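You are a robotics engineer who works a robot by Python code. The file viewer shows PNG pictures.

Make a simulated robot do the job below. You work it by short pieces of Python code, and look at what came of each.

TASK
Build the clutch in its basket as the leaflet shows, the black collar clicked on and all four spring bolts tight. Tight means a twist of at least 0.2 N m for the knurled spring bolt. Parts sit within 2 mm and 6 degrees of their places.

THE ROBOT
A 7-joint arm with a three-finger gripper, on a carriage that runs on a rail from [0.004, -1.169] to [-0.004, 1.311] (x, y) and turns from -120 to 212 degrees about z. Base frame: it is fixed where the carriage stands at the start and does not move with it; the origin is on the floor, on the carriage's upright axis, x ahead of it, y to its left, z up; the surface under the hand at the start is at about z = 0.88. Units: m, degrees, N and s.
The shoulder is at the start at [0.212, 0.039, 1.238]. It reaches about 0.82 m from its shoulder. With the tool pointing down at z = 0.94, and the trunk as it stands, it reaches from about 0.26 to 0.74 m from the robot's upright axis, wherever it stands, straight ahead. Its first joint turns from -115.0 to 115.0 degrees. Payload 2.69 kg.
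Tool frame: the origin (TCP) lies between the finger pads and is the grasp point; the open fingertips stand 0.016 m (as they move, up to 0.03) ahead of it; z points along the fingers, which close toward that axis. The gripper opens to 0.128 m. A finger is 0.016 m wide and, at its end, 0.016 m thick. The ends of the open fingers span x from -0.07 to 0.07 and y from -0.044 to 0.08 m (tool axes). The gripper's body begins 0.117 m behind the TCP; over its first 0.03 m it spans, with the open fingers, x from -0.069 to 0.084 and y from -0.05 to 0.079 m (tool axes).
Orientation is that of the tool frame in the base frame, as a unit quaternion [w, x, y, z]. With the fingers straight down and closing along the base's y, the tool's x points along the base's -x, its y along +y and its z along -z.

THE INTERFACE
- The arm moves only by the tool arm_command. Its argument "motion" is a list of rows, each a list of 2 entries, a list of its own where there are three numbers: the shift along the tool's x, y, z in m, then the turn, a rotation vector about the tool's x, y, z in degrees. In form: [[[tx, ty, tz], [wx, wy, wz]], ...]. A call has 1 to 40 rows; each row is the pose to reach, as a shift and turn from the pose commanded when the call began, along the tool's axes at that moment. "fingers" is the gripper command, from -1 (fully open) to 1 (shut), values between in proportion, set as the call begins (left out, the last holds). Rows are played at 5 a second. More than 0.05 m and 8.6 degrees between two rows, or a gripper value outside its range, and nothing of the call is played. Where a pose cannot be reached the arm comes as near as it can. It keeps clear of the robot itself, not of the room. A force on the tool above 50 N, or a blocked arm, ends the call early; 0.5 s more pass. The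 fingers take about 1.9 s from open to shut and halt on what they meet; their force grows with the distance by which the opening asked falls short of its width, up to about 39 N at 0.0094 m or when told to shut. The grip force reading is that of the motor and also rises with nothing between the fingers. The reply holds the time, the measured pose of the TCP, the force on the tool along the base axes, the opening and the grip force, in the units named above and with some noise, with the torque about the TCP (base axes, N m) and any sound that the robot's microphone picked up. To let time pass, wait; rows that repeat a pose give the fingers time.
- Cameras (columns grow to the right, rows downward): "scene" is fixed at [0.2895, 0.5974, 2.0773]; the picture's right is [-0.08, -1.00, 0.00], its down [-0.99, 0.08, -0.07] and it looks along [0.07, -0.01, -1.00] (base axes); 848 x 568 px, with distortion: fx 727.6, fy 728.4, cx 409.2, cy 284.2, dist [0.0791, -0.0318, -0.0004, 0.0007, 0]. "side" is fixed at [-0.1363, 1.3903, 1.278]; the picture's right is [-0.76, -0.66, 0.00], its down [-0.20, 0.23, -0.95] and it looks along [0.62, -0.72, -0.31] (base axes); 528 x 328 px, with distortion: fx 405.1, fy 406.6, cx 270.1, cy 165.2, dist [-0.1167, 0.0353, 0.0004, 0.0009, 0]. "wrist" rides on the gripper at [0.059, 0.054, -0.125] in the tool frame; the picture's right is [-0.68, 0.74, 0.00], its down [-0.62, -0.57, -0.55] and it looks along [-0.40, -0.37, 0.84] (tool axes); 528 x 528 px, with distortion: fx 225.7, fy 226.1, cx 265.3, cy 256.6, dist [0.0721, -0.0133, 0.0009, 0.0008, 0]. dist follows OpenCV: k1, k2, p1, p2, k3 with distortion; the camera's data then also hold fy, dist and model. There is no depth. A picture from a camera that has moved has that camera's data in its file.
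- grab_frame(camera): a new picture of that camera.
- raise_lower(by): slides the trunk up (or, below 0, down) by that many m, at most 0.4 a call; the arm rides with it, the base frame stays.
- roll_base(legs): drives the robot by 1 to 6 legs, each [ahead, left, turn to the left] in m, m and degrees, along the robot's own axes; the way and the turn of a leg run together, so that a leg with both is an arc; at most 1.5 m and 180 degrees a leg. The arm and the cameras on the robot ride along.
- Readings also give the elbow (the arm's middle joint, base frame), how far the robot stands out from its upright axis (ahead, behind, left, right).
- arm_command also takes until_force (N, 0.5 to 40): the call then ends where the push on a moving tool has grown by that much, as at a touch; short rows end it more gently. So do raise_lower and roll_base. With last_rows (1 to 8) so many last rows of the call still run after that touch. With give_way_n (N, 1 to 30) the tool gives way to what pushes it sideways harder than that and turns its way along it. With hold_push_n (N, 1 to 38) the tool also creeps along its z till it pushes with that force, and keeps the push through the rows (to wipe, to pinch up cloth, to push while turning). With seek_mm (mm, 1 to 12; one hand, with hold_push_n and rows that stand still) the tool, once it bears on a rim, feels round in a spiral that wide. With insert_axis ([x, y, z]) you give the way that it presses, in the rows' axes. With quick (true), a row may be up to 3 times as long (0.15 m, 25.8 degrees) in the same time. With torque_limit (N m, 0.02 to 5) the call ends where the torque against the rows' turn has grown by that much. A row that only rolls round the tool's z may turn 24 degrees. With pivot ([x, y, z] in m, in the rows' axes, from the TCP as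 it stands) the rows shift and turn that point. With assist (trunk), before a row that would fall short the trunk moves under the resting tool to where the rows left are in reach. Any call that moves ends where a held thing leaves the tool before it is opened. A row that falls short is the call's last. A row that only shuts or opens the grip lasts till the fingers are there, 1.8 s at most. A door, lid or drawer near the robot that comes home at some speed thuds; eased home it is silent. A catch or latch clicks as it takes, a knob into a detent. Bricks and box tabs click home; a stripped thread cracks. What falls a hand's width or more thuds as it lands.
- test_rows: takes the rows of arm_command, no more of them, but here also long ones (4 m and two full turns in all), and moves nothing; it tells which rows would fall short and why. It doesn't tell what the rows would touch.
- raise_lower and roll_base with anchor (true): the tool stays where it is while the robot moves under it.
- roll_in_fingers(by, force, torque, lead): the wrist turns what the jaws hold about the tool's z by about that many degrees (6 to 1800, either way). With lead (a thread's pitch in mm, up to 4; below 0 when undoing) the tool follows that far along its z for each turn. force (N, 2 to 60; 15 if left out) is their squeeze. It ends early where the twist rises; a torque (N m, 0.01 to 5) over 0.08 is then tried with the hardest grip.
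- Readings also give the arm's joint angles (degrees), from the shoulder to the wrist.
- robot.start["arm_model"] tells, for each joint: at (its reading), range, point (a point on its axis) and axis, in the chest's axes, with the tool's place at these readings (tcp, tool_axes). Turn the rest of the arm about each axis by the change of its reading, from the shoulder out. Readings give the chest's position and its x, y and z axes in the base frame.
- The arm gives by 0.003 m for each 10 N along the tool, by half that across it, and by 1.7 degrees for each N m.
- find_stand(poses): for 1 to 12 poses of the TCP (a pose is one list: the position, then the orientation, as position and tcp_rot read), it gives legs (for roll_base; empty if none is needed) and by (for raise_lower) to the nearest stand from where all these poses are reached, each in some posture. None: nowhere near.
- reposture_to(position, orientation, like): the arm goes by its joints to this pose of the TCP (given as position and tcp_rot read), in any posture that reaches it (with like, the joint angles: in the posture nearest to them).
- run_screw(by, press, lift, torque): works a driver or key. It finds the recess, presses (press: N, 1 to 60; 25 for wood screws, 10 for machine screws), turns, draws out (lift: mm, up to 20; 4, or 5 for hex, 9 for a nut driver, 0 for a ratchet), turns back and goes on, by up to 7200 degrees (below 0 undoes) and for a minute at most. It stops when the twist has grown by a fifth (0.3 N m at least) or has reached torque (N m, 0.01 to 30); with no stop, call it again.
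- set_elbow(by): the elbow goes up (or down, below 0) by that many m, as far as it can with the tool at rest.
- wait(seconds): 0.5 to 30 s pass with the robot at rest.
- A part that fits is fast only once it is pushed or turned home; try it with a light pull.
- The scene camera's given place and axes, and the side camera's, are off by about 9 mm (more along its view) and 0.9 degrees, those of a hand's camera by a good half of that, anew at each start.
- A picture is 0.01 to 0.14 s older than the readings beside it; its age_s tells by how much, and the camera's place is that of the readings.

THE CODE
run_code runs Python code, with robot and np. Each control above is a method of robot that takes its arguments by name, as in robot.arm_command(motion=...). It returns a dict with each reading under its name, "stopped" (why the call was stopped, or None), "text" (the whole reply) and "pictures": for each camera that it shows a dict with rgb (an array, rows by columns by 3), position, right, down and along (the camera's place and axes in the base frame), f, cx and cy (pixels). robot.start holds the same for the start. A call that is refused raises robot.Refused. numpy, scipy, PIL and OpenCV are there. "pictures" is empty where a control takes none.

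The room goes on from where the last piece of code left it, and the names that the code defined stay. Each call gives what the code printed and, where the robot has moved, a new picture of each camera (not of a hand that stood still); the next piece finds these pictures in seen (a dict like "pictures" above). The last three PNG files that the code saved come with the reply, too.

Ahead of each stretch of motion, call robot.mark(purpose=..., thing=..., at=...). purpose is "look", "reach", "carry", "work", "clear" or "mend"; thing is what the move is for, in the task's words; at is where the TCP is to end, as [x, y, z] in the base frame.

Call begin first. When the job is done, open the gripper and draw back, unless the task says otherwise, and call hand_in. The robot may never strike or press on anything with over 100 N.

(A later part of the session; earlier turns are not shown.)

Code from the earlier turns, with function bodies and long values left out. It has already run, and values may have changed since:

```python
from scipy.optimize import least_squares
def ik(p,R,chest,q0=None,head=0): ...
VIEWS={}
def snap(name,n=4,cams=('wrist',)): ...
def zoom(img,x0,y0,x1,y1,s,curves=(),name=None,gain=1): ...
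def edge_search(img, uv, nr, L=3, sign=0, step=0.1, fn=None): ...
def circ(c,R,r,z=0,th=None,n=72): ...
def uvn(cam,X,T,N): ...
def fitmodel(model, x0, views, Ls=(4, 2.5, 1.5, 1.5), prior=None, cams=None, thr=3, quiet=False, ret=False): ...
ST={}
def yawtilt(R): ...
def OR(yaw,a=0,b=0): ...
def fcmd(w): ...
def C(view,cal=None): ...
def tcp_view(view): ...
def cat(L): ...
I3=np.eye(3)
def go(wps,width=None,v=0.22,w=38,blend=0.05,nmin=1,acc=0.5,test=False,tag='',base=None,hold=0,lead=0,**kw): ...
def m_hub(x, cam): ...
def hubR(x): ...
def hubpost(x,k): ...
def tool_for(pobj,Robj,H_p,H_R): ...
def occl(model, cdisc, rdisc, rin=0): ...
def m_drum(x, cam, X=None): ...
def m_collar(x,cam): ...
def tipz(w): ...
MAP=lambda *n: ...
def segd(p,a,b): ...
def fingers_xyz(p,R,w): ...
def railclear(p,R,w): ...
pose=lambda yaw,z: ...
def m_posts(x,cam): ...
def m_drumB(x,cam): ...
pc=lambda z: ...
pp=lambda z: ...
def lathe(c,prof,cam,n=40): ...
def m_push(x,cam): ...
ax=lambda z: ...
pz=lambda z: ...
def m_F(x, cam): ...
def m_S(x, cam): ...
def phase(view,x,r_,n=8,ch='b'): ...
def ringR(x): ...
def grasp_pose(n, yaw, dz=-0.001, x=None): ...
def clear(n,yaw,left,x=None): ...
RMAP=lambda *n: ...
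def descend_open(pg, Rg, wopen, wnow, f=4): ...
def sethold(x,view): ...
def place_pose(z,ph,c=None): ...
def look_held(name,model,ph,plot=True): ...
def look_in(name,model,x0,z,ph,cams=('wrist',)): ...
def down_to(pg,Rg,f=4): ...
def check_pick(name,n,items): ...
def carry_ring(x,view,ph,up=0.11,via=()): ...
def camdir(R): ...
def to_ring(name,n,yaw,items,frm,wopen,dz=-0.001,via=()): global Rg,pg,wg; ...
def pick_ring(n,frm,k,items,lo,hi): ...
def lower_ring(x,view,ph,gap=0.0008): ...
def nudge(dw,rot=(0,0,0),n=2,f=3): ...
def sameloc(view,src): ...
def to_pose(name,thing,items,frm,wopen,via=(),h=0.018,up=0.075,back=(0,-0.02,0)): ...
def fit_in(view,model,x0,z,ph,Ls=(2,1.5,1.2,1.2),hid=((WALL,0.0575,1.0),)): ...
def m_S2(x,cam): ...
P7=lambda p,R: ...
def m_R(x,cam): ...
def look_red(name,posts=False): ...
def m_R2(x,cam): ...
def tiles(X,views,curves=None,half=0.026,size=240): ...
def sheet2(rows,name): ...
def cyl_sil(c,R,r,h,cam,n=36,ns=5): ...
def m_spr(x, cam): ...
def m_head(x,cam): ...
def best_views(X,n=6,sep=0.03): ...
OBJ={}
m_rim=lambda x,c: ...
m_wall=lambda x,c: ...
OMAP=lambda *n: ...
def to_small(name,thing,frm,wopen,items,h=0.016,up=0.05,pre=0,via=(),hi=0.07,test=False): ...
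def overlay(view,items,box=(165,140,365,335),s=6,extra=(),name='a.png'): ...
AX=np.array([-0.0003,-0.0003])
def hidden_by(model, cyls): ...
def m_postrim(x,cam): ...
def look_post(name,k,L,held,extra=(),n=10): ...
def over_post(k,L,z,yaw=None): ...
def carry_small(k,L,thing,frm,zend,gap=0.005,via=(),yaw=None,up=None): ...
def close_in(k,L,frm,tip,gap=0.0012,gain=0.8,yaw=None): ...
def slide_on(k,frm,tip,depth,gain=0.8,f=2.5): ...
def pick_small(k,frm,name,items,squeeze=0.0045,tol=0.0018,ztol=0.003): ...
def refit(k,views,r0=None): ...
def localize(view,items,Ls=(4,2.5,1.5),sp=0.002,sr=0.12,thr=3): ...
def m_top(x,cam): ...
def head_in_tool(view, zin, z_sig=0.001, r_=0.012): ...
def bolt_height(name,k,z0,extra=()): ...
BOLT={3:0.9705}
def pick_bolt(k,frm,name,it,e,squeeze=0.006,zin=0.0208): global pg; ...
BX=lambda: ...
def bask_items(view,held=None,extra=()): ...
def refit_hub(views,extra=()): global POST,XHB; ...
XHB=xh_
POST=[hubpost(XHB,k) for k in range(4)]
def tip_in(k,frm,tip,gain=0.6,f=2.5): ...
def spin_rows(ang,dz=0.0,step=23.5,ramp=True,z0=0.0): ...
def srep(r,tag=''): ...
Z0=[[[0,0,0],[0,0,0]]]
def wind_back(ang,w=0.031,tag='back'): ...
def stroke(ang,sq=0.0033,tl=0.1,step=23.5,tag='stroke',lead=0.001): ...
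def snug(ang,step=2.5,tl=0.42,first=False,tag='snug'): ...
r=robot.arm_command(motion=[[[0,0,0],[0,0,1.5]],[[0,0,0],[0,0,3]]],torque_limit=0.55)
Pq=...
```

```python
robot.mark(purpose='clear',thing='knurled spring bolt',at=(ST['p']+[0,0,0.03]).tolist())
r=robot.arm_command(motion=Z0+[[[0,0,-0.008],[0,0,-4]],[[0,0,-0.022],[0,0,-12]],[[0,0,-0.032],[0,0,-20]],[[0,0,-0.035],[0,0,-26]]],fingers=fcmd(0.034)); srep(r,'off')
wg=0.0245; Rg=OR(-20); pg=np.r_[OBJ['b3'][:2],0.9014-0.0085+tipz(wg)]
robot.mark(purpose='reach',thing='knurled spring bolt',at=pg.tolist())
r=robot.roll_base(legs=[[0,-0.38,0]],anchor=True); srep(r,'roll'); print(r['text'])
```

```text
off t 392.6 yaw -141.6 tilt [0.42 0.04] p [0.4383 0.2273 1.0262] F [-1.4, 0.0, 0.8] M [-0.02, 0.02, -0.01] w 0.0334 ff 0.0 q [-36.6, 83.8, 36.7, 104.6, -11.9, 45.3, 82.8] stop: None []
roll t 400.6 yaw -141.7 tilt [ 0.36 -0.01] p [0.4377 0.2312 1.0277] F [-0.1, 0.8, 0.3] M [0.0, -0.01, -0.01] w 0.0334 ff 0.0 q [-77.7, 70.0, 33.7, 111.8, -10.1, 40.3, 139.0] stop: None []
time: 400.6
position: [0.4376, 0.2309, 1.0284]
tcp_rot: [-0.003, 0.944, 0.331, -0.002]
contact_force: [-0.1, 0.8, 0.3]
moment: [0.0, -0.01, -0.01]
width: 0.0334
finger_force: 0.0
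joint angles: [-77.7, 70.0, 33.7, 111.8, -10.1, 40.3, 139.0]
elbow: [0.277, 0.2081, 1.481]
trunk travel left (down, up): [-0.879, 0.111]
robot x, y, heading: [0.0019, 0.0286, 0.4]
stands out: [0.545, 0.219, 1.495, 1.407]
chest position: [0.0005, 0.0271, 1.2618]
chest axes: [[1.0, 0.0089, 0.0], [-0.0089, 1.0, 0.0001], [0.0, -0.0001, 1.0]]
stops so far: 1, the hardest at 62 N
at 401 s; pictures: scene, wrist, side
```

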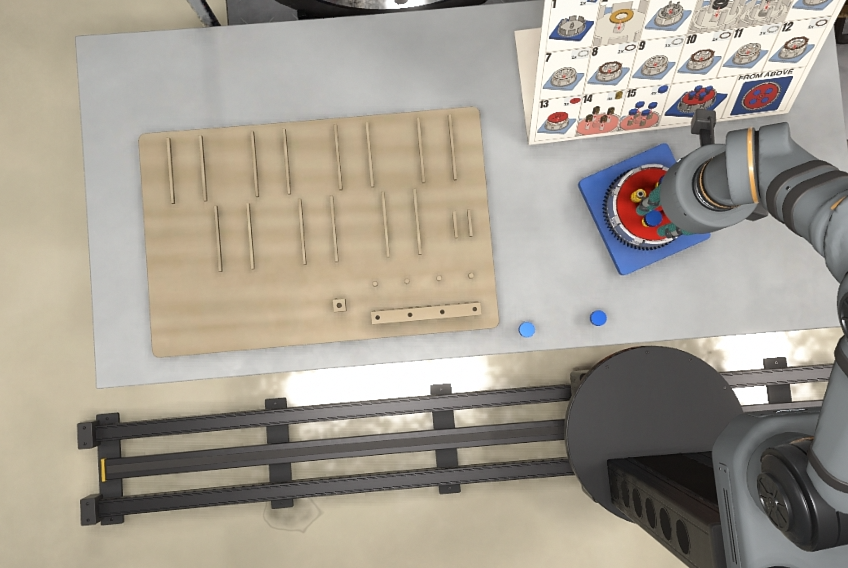

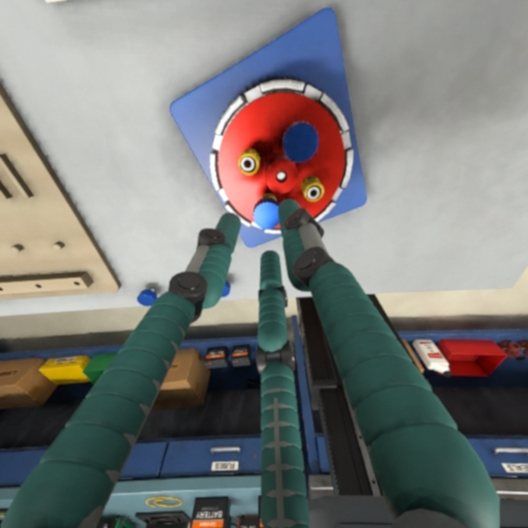

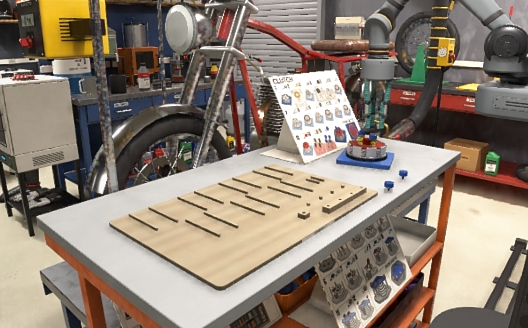

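```python
r=go([(np.r_[0.365,0.325,1.02],OR(-85)),(pg+[0,0,0.055],OR(-25)),(pg+[0,0,0.016],Rg)],blend=[0.1,0.035],w=41)
snap('v125',8,('wrist','scene')); p,R=tcp_view('v125_wrist'); it,e=head_in_tool('v125_wrist',p[2]-0.001-0.9014); print(p+e,OBJ['b3'][:3])
zoom(VIEWS['v125_scene']['rgb'],600,155,700,255,8,name='b.png');
```

```text
t 404.7 pos [0.2856 0.4208 0.9388] cam-tcp [0.2842 0.4205 0.9372] yaw/tilt [-20.06  -0.07  -0.26] F [0.0, 0.2, -0.4] M [0.02, 0.03, 0.0] w 0.0334 ff 0.1 stop: 
    ["joints allow a turn about the tool's z of: [120.0, -250.0]", 'stops so far: 1, the hardest at 62 N']
    err mm [-2.3 -0.7 -0.6] deg [ 0.26 -0.07 -0.06] q [-92.2, 47.3, 46.9, 117.4, -4.0, 18.1, 60.2] rows 18
head in tool mm [ 0.76  1.16 34.85] r 11.99 | world shift to centre [-0.49  1.74]
[0.2837 0.4222 0.9372] [0.2865 0.4211 0.9016]
at 405 s; pictures: scene, wrist, side, a.png, b.png
```

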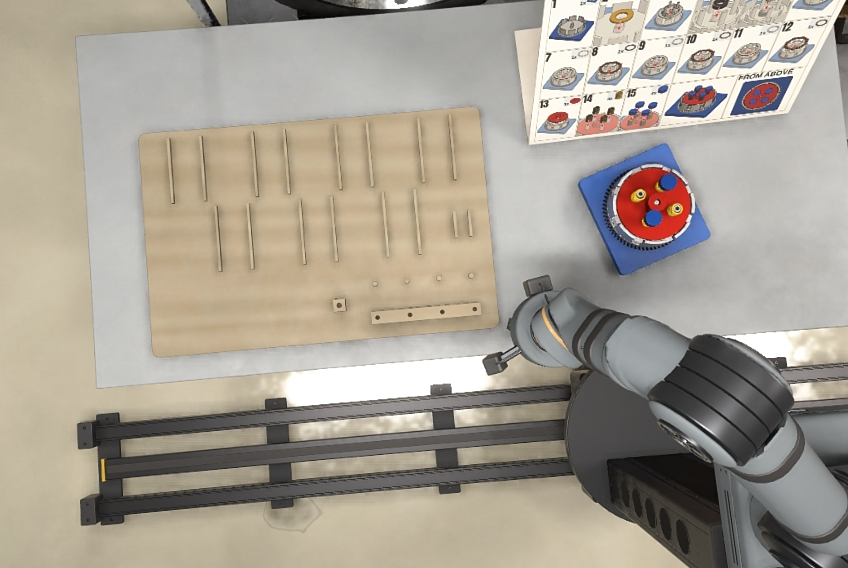

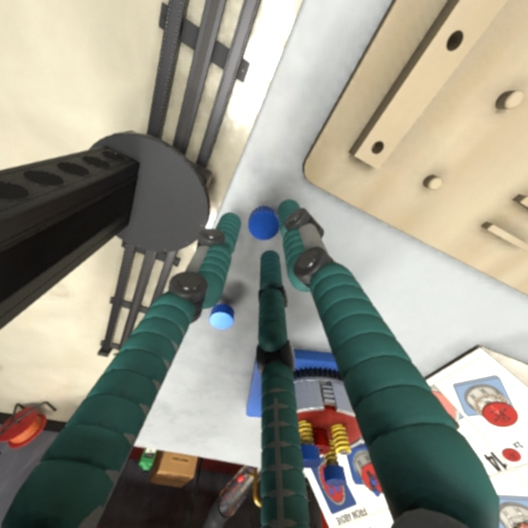

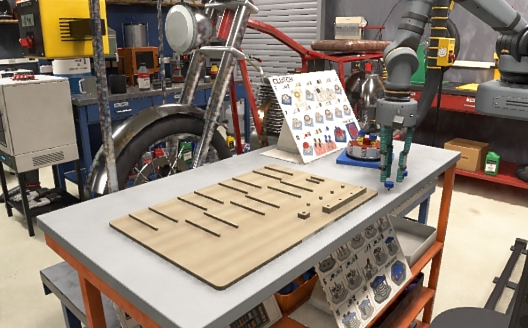

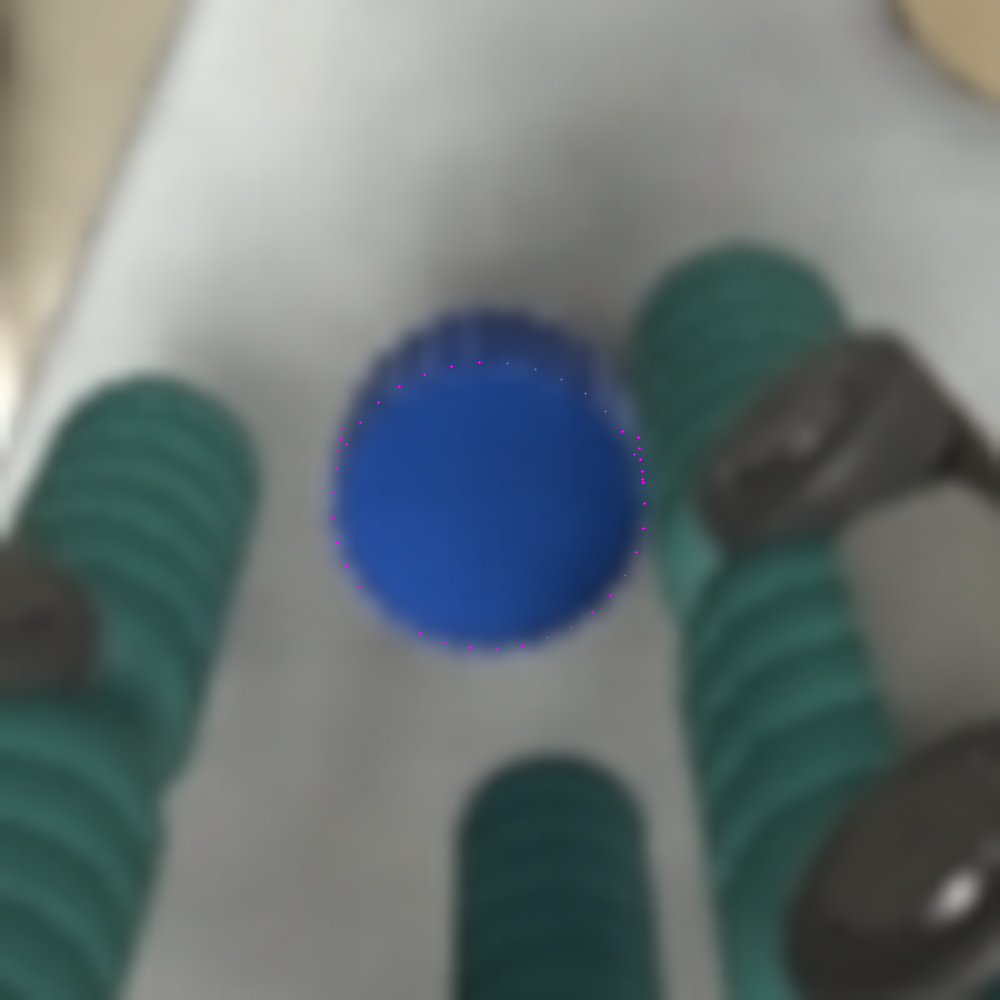

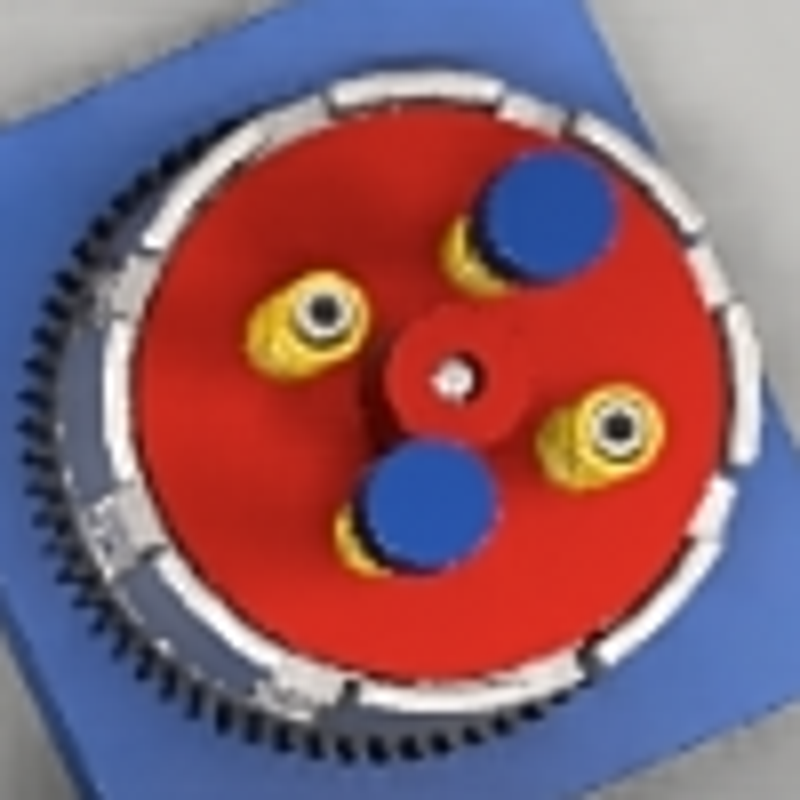

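```python
OBJ['b3'][2]=0.9014
zt=pick_bolt('b3','v125_wrist','v126',it,e)
xh_=refit_hub(['v125_scene']); x0_=refit_hub(['v105_scene']); print('rel to earlier scene view',(xh_-x0_)[:2]*1000,np.degrees(xh_[5]-x0_[5]))
```

```text
t 406.0 pos [0.2861 0.4219 0.9253] cam-tcp [0.2847 0.4225 0.9225] yaw/tilt [-20.15   0.05  -0.11] F [0.5, 0.0, 0.2] M [0.02, 0.0, -0.01] w 0.0334 ff 0.2 stop: 
    ["joints allow a turn about the tool's z of: [120.0, -260.0]", 'stops so far: 1, the hardest at 62 N']
head in tool mm [ 0.72 -0.65 20.23] r 11.9 | world shift to centre [-1.07  0.02]
grip t 406.8 pos [0.2862 0.4221 0.9253] cam-tcp [0.2848 0.4226 0.9224] yaw/tilt [-20.16   0.04  -0.12] F [0.1, -0.3, 0.6] M [0.03, 0.01, -0.02] w 0.0249 ff 20.2 stop: 
    ['mean force: [0.23, -0.35, -0.16]', "joints allow a turn about the tool's z of: [120.0, -260.0]", 'stops so far: 1, the hardest at 62 N']
head in tool mm [ 0.52  0.62 20.23] r 12.0 | world shift to centre [-0.45  1.15]
head top depth if on axis 0.0224 across mm 0.13
  med|res| [('v125_s', 0, 24, 0.1)]
hub moved mm [0.19 0.85] deg -2.03
  med|res| [('v105_s', 0, 24, 0.11)]
hub moved mm [0.39 0.86] deg -0.21
rel to earlier scene view [-0.2004 -0.0092] -1.8283117915288696
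at 407 s; pictures: scene, wrist, side, a.png
```

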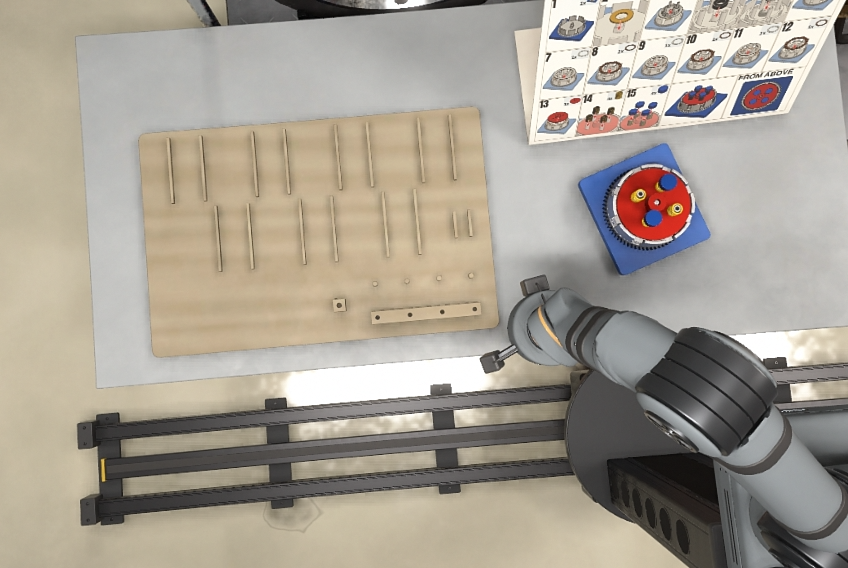

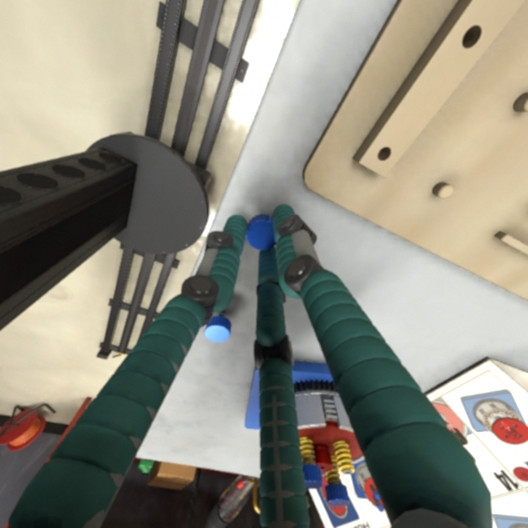

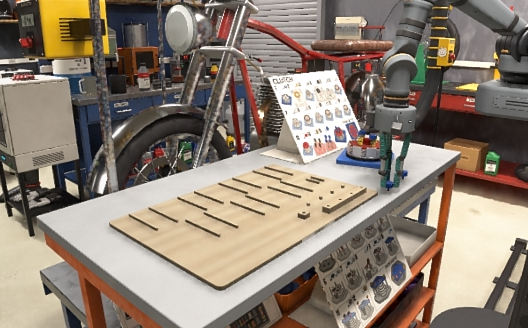

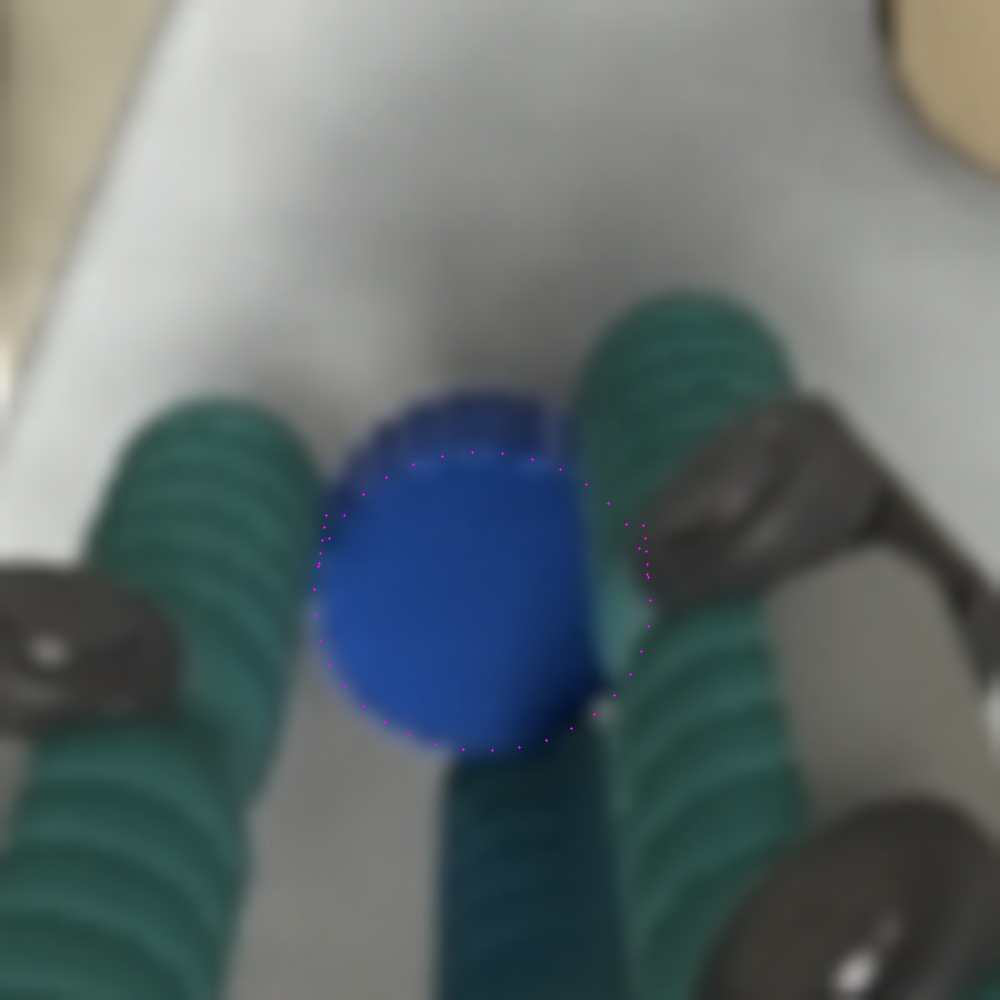

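```python
XHB=XHB.copy(); XHB[:2]=[0.4645,0.2138]; XHB[5]=np.radians(17.63); POST=[hubpost(XHB,k) for k in range(4)]
LB=zt+0.0243; HB=(0.013,zt,zt+0.0125)
r=carry_small(2,LB,'knurled spring bolt','v126_wrist',0.9495,gap=0.006,via=[(np.r_[0.37,0.305,1.04],OR(42))],up=1.0,yaw=97); tip=look_post('v127',2,LB,HB)
p,R=tcp_view('v127_wrist'); xh_=refit_hub(['v127_wrist'],[(p[:2],0.013,p[2]-HB[2],p[2]-HB[1])])
```

```text
t 411.5 pos [0.4509 0.1889 1.015 ] cam-tcp [0.452  0.1883 1.0145] yaw/tilt [97.1  -0.06 -0.18] F [0.1, -0.1, -0.6] M [-0.01, 0.02, 0.0] w 0.0249 ff 20.6 stop: 
    ["joints allow a turn about the tool's z of: [280.0, -90.0]", 'stops so far: 1, the hardest at 62 N']
    err mm [1.3 0.8 3. ] deg [ 0.18 -0.06  0.1 ] q [-42.2, 31.5, 27.6, 131.3, -6.2, 24.3, -92.2] rows 21
loc v127_wrist mm [ 0.   -1.84 -2.66] deg [ 0.59 -0.52  0.02] n 148 med 0.2
tcp [0.452  0.1865 1.0118] [97.12 -0.58 -0.77] | end off post mm [ 1.73 -0.4   6.38]
  med|res| []
hub moved mm [0. 0.] deg 0.0
at 411 s; pictures: scene, wrist, side, a.png
```

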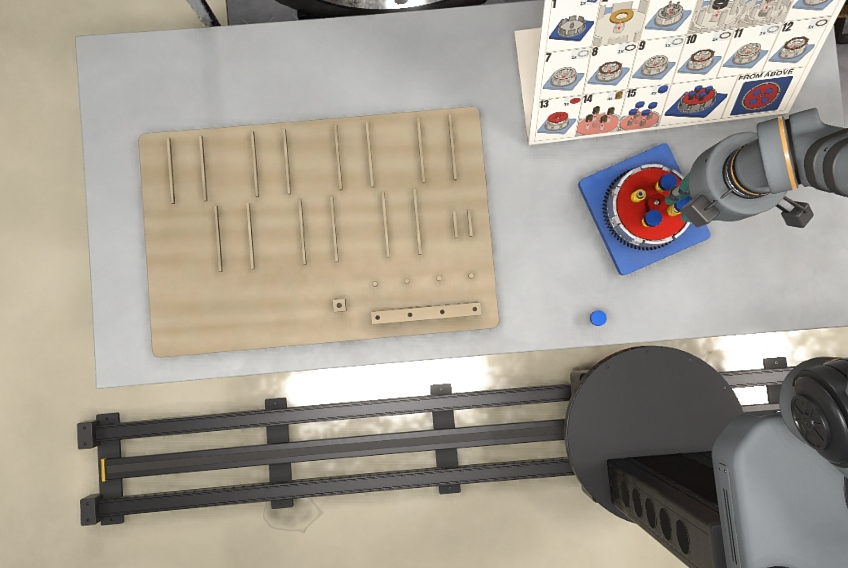

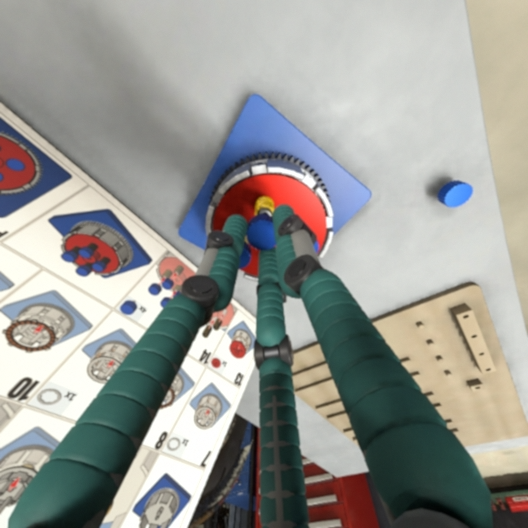

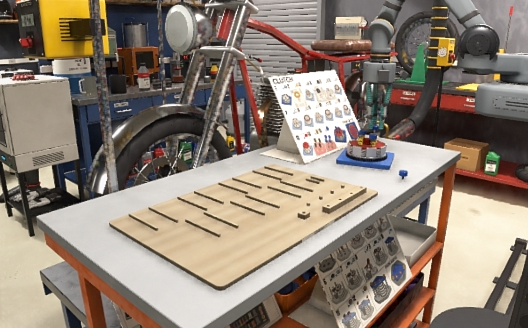

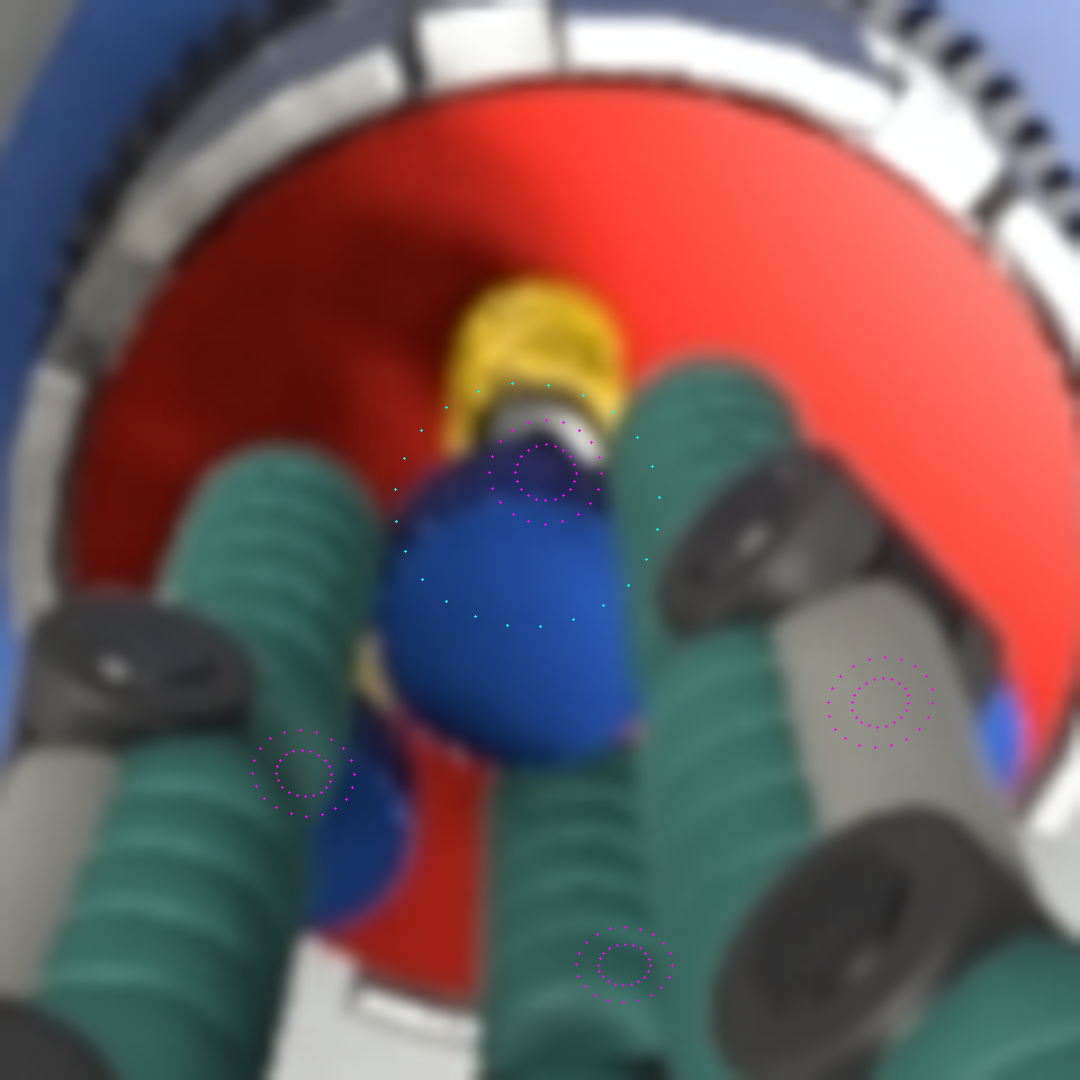

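```python
def m_prim(ks):
    def f(x,cam): return [cat([circ(hubpost(x,k),I3,x[12] if len(x)>12 else RP,n=36) for k in ks])+('b',-1)]
    return f
# apparent radius of a post's top inside its spring
RP=0.0052
for v,ks,ex in (('v112_wrist',(0,1,2),np.r_[0.4647,0.2138,np.radians(19.46)]),('v113_wrist',(0,1,2),np.r_[0.4647,0.2138,np.radians(19.46)])):
    x0=np.r_[XHB,RP]; x0[:2]=ex[:2]; x0[5]=ex[2]
    x=fitmodel(m_prim(ks),x0,[v],Ls=(2,1.5,1.2),prior=lambda x:np.r_[(x[6:12]-x0[6:12])/1e-5,(x[2:5]-x0[2:5])/1e-5],quiet=False); print(x[12],(x-x0)[:2]*1000)
RP=x[12]
def post_fit(view,k,held,z=None):
    p,R=tcp_view(view); cy=[(p[:2],held[0]+0.0008,p[2]-held[2],p[2]-held[1])]
    mod=hidden_by(lambda x,c:[circ(x[:3],I3,RP,n=48)+('b',-1)],cy); x0=POST[k].copy()
    x,E=fitmodel(mod,x0,[view],Ls=(3,2,1.5,1.2),prior=lambda x:np.r_[(x[2]-x0[2])/1e-5,(x[:2]-x0[:2])/0.003],quiet=False,ret=True)
    c=C(view); zoom(VIEWS[view]['rgb'],240,190,290,240,18,[c.proj(circ(x,I3,RP,n=48)[0]),E[0][2][E[0][3]]],name='a.png'); return x
for sr in(0.12,0.02):
    localize('v127_wrist',bask_items('v127_wrist',HB),sr=sr); p,R=tcp_view('v127_wrist'); tip=p+R@np.r_[AX,LB]
    xp=post_fit('v127_wrist',2,HB); print('post seen vs map',(xp-POST[2])*1000,'tip off seen post',(tip-xp)*1000,yawtilt(R))
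for v,k,hb,L,pk in(('v119_wrist',1,(0.013,0.0216,0.0341),0.0459,None),('v112_wrist',3,(0.013,0.0205,0.033),0.045,None)):
    p,R=tcp_view(v); xp=post_fit(v,k,hb); print(v,'tip off seen post',(p+R@np.r_[AX,L]-xp)*1000)
xp=post_fit('v127_wrist',2,HB)
```

```text
med|res| [('v112_w', 0, 108, 0.09)]
0.004994333639847308 [-0.3358 -0.194 ]
  med|res| [('v113_w', 0, 108, 0.1)]
0.004985860923489558 [-0.4006 -0.2155]
loc v127_wrist mm [-0.02 -1.88 -2.69] deg [ 0.61 -0.53  0.02] n 147 med 0.2
  med|res| []
Traceback (most recent call last):
  File "code166", line 17, in <module>
    xp=post_fit('v127_wrist',2,HB); print('post seen vs map',(xp-POST[2])*1000,'tip off seen post',(tip-xp)*1000,yawtilt(R))
  File "code166", line 14, in post_fit
    c=C(view); zoom(VIEWS[view]['rgb'],240,190,290,240,18,[c.proj(circ(x,I3,RP,n=48)[0]),E[0][2][E[0][3]]],name='a.png'); return x
                                                                                         ~^^^
IndexError: list index out of range
at 411 s; pictures: none, as the robot has not moved
```

```python
def post_fit(view,k,plot=True,P0=None):
    c=C(view); x=(POST[k] if P0 is None else P0).copy(); im=VIEWS[view]['rgb'].astype(float)[...,2]
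    d=c.p-x; ph=np.arctan2(d[1],d[0]); th=ph+np.radians(np.linspace(-52,52,15))
    for L in(3.5,2,1.5):
        m=circ(x,I3,RP,th=th); uv,nr=uvn(c,*m); e,s=edge_search(im,uv,nr,L=L,sign=-1); ok=s>3
        f=lambda y:np.r_[(((e-uvn(c,*circ(np.r_[y,x[2]],I3,RP,th=th))[0])*nr).sum(1))[ok]/0.3]
        x[:2]=least_squares(f,x[:2],loss='cauchy',x_scale=0.001).x
    if plot: zoom(VIEWS[view]['rgb'],240,190,290,240,18,[c.proj(circ(x,I3,RP,n=48)[0]),e[ok]],name='a.png')
    return x
for v,k,L in(('v119_wrist',1,0.0459),('v112_wrist',3,0.045)):
    p,R=tcp_view(v); xp=post_fit(v,k); print(v,'tip off seen post',(p+R@np.r_[AX,L]-xp)*1000)
for sr in(0.02,0.12):
    localize('v127_wrist',bask_items('v127_wrist',HB),sr=sr); p,R=tcp_view('v127_wrist'); tip=p+R@np.r_[AX,LB]
    xp=post_fit('v127_wrist',2); print('post seen vs map',(xp-POST[2])*1000,'tip off seen post',(tip-xp)*1000,yawtilt(R))
overlay('v127_wrist',bask_items('v127_wrist',HB)[:2],box=(165,85,385,305),s=5,name='b.png')
```

```text
v119_wrist tip off seen post [1.9736 0.2694 7.9235]
v112_wrist tip off seen post [ 2.0562 -1.4162  6.4167]
loc v127_wrist mm [ 0.8  -0.86 -2.58] deg [ 0. -0.  0.] n 148 med 0.38
post seen vs map [-0.1332 -1.4366  0.    ] tip off seen post [2.2357 1.5382 6.4504] [97.1047 -0.0592 -0.1859]
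loc v127_wrist mm [-0.02 -1.88 -2.69] deg [ 0.61 -0.53  0.02] n 147 med 0.2
post seen vs map [-0.4897 -1.9899  0.    ] tip off seen post [2.2112 1.5739 6.3529] [97.1219 -0.5893 -0.7942]
at 411 s; pictures: a.png, b.png
```

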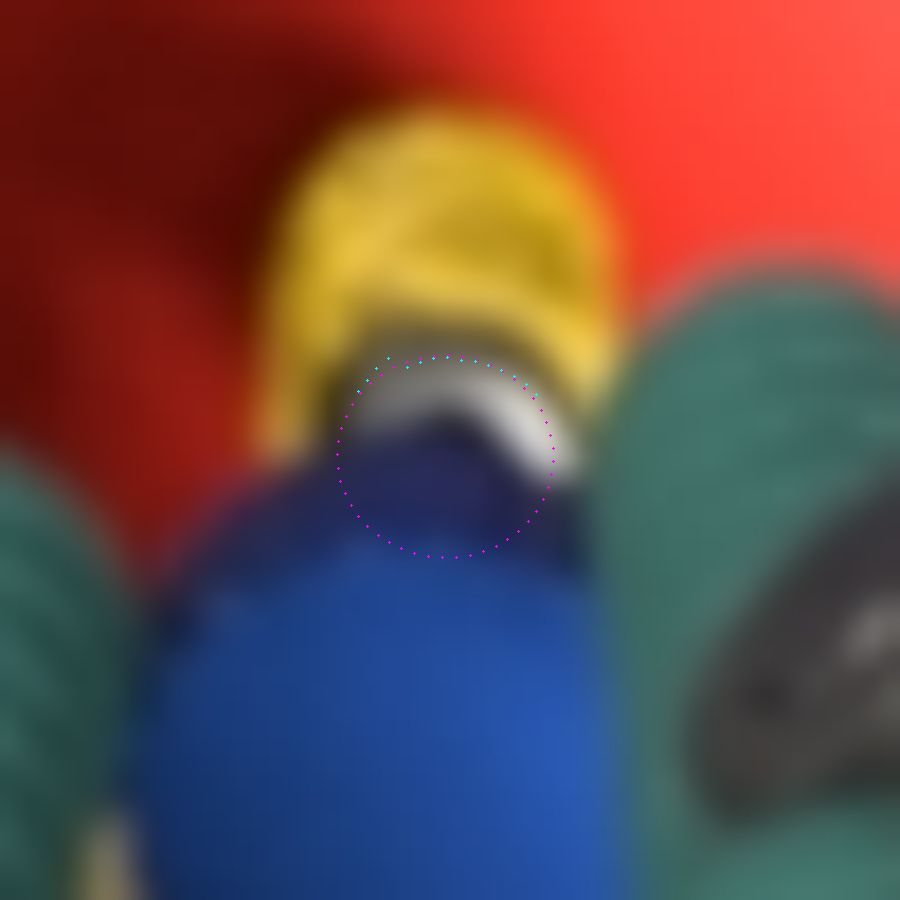

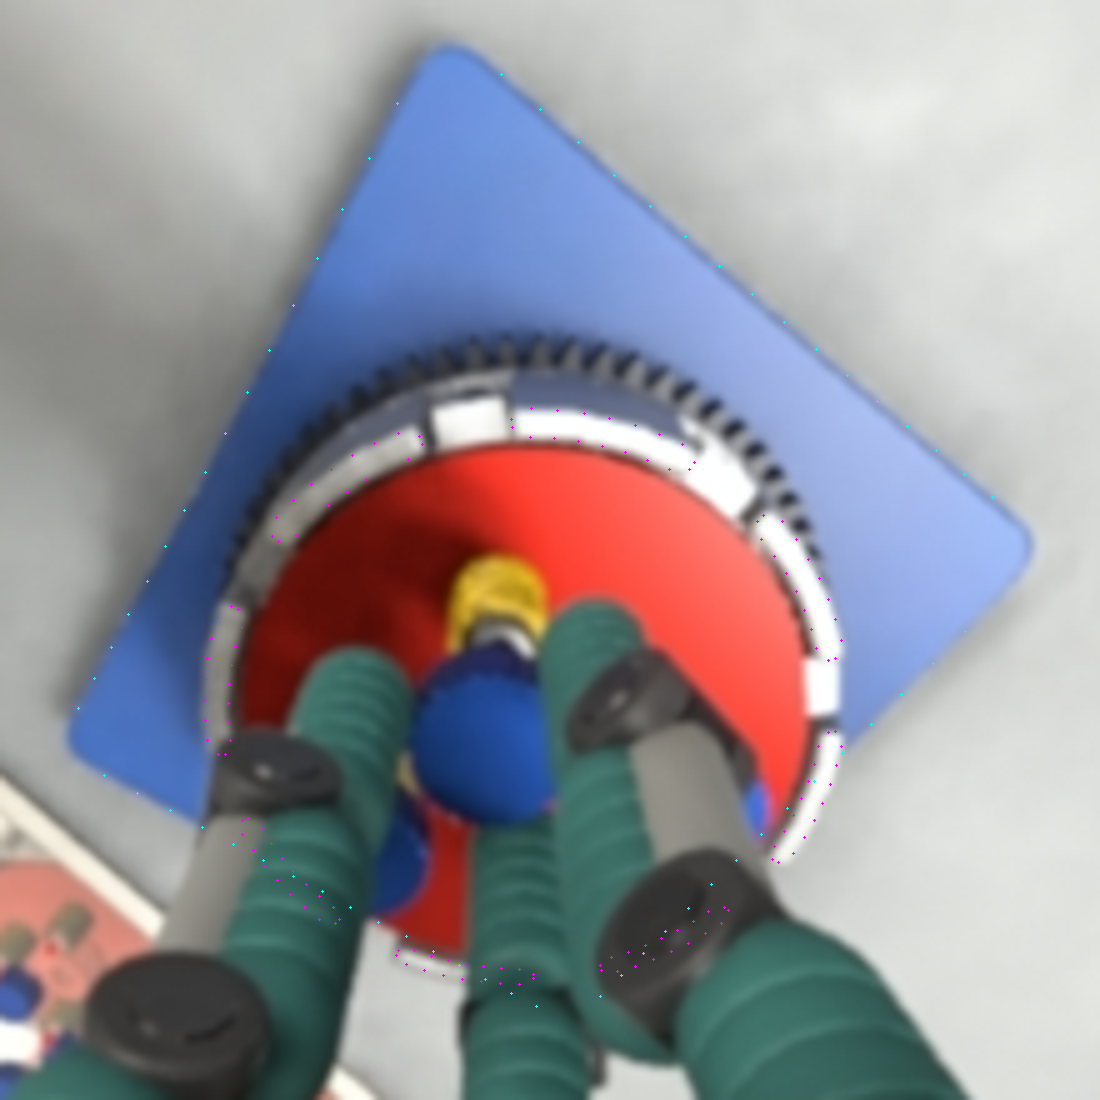

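```python
snap('v127',16,('scene',)); c=C('v127_scene'); p,R=tcp_view('v127_wrist')
# scene-camera offset from the empty post and the two tight heads
ht=p+R@np.r_[AX,HB[1]]
cur_=[c.proj(circ(ht,I3,0.012,n=30)[0]),c.proj(np.concatenate([circ(np.r_[POST[j][:2],0.9703],I3,0.012,n=30)[0] for j in(1,3)])),c.proj(np.concatenate([circ(POST[j],I3,0.005,n=16)[0] for j in(0,2)])),c.proj(circ(ht-[0,0,0.012],I3,0.012,n=30)[0])]
zoom(VIEWS['v127_scene']['rgb'],628,168,703,233,16,cur_,name='a.png')
zoom(VIEWS['v125_scene']['rgb'],628,168,703,233,16,cur_[1:3],name='b.png');
```

```text
at 411 s; pictures: a.png, b.png
```

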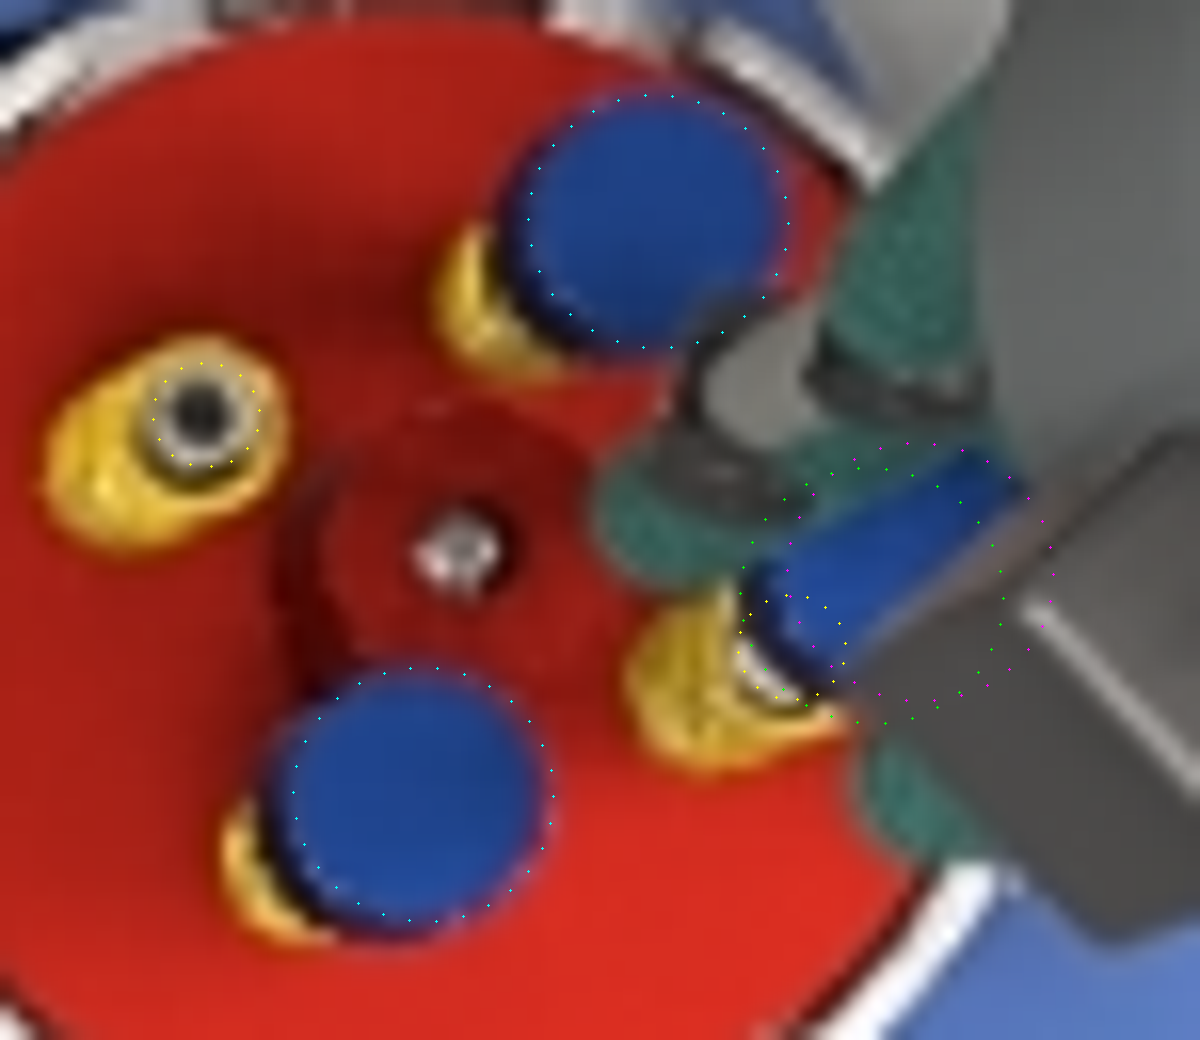

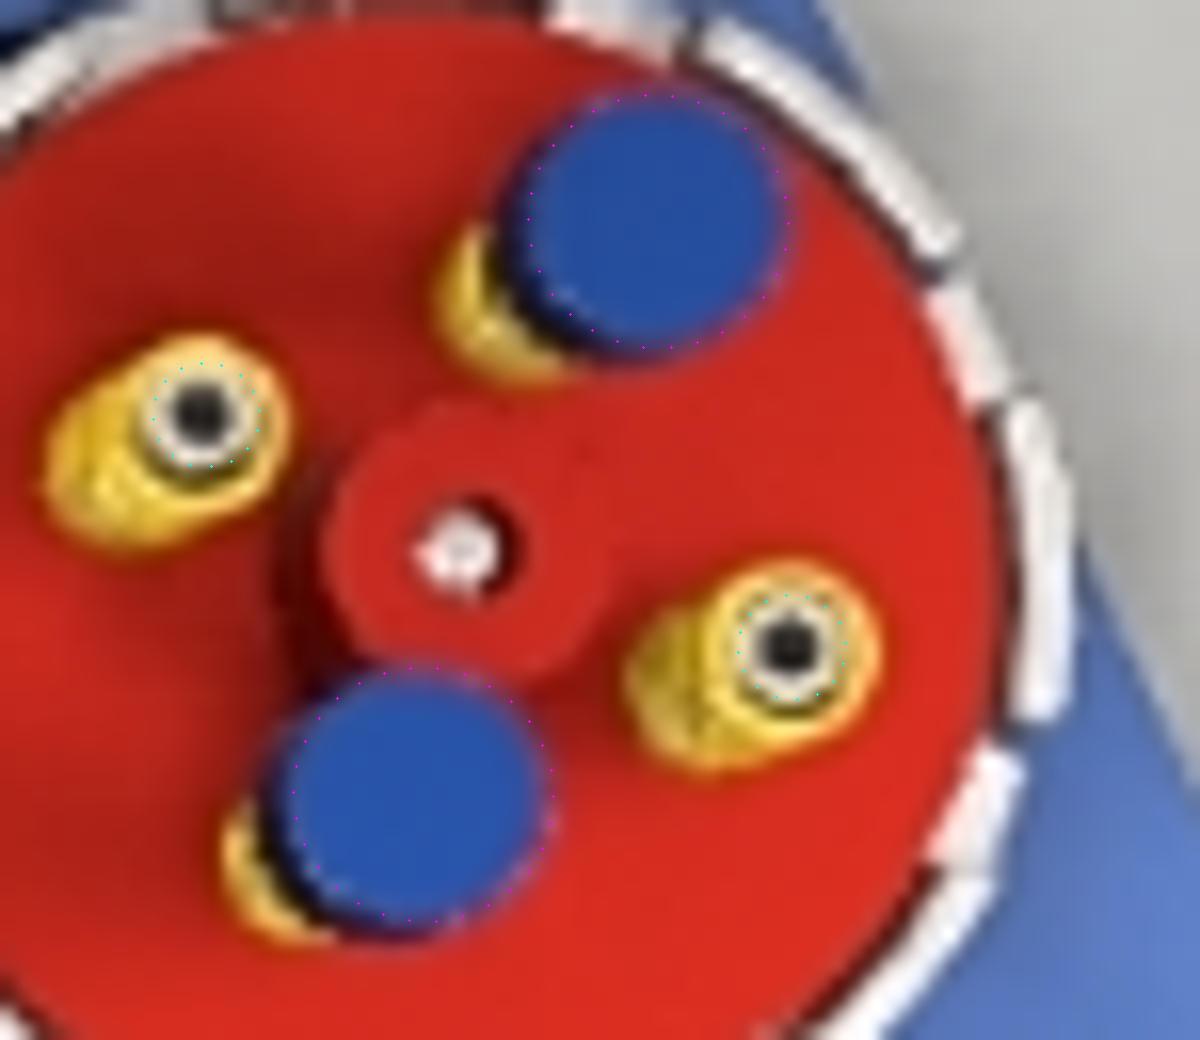

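```python
tip=POST[2]+np.array([.002,.0007,.0064])
robot.mark(purpose='carry',thing='knurled spring bolt',at=over_post(2,LB,0.9495,97.1)[0].tolist())
r=close_in(2,LB,'v127_wrist',tip,gap=.002,gain=.75)
tip=look_post('v128',2,LB,HB)
from PIL import Image
Image.open('a.png').save('b.png')
x=post_fit('v128_wrist',2); print('direct',np.round((tip-x)*1000,2))
```

```text
t 412.5 pos [0.4497 0.1878 1.0122] cam-tcp [0.4506 0.1894 1.0079] yaw/tilt [97.15 -0.11 -0.11] F [1.2, -0.4, -0.6] M [0.02, -0.04, -0.01] w 0.0249 ff 20.2 stop: 
    ["joints allow a turn about the tool's z of: [280.0, -90.0]", 'stops so far: 1, the hardest at 62 N']
loc v128_wrist mm [-0.05 -3.79 -0.74] deg [ 0.61 -0.41 -0.01] n 144 med 0.19
tcp [0.4505 0.1856 1.0072] [97.14 -0.52 -0.71] | end off post mm [ 0.2  -1.32  1.75]
direct [-2.69 -3.27  1.75]
at 413 s; pictures: scene, wrist, side, b.png, a.png
```

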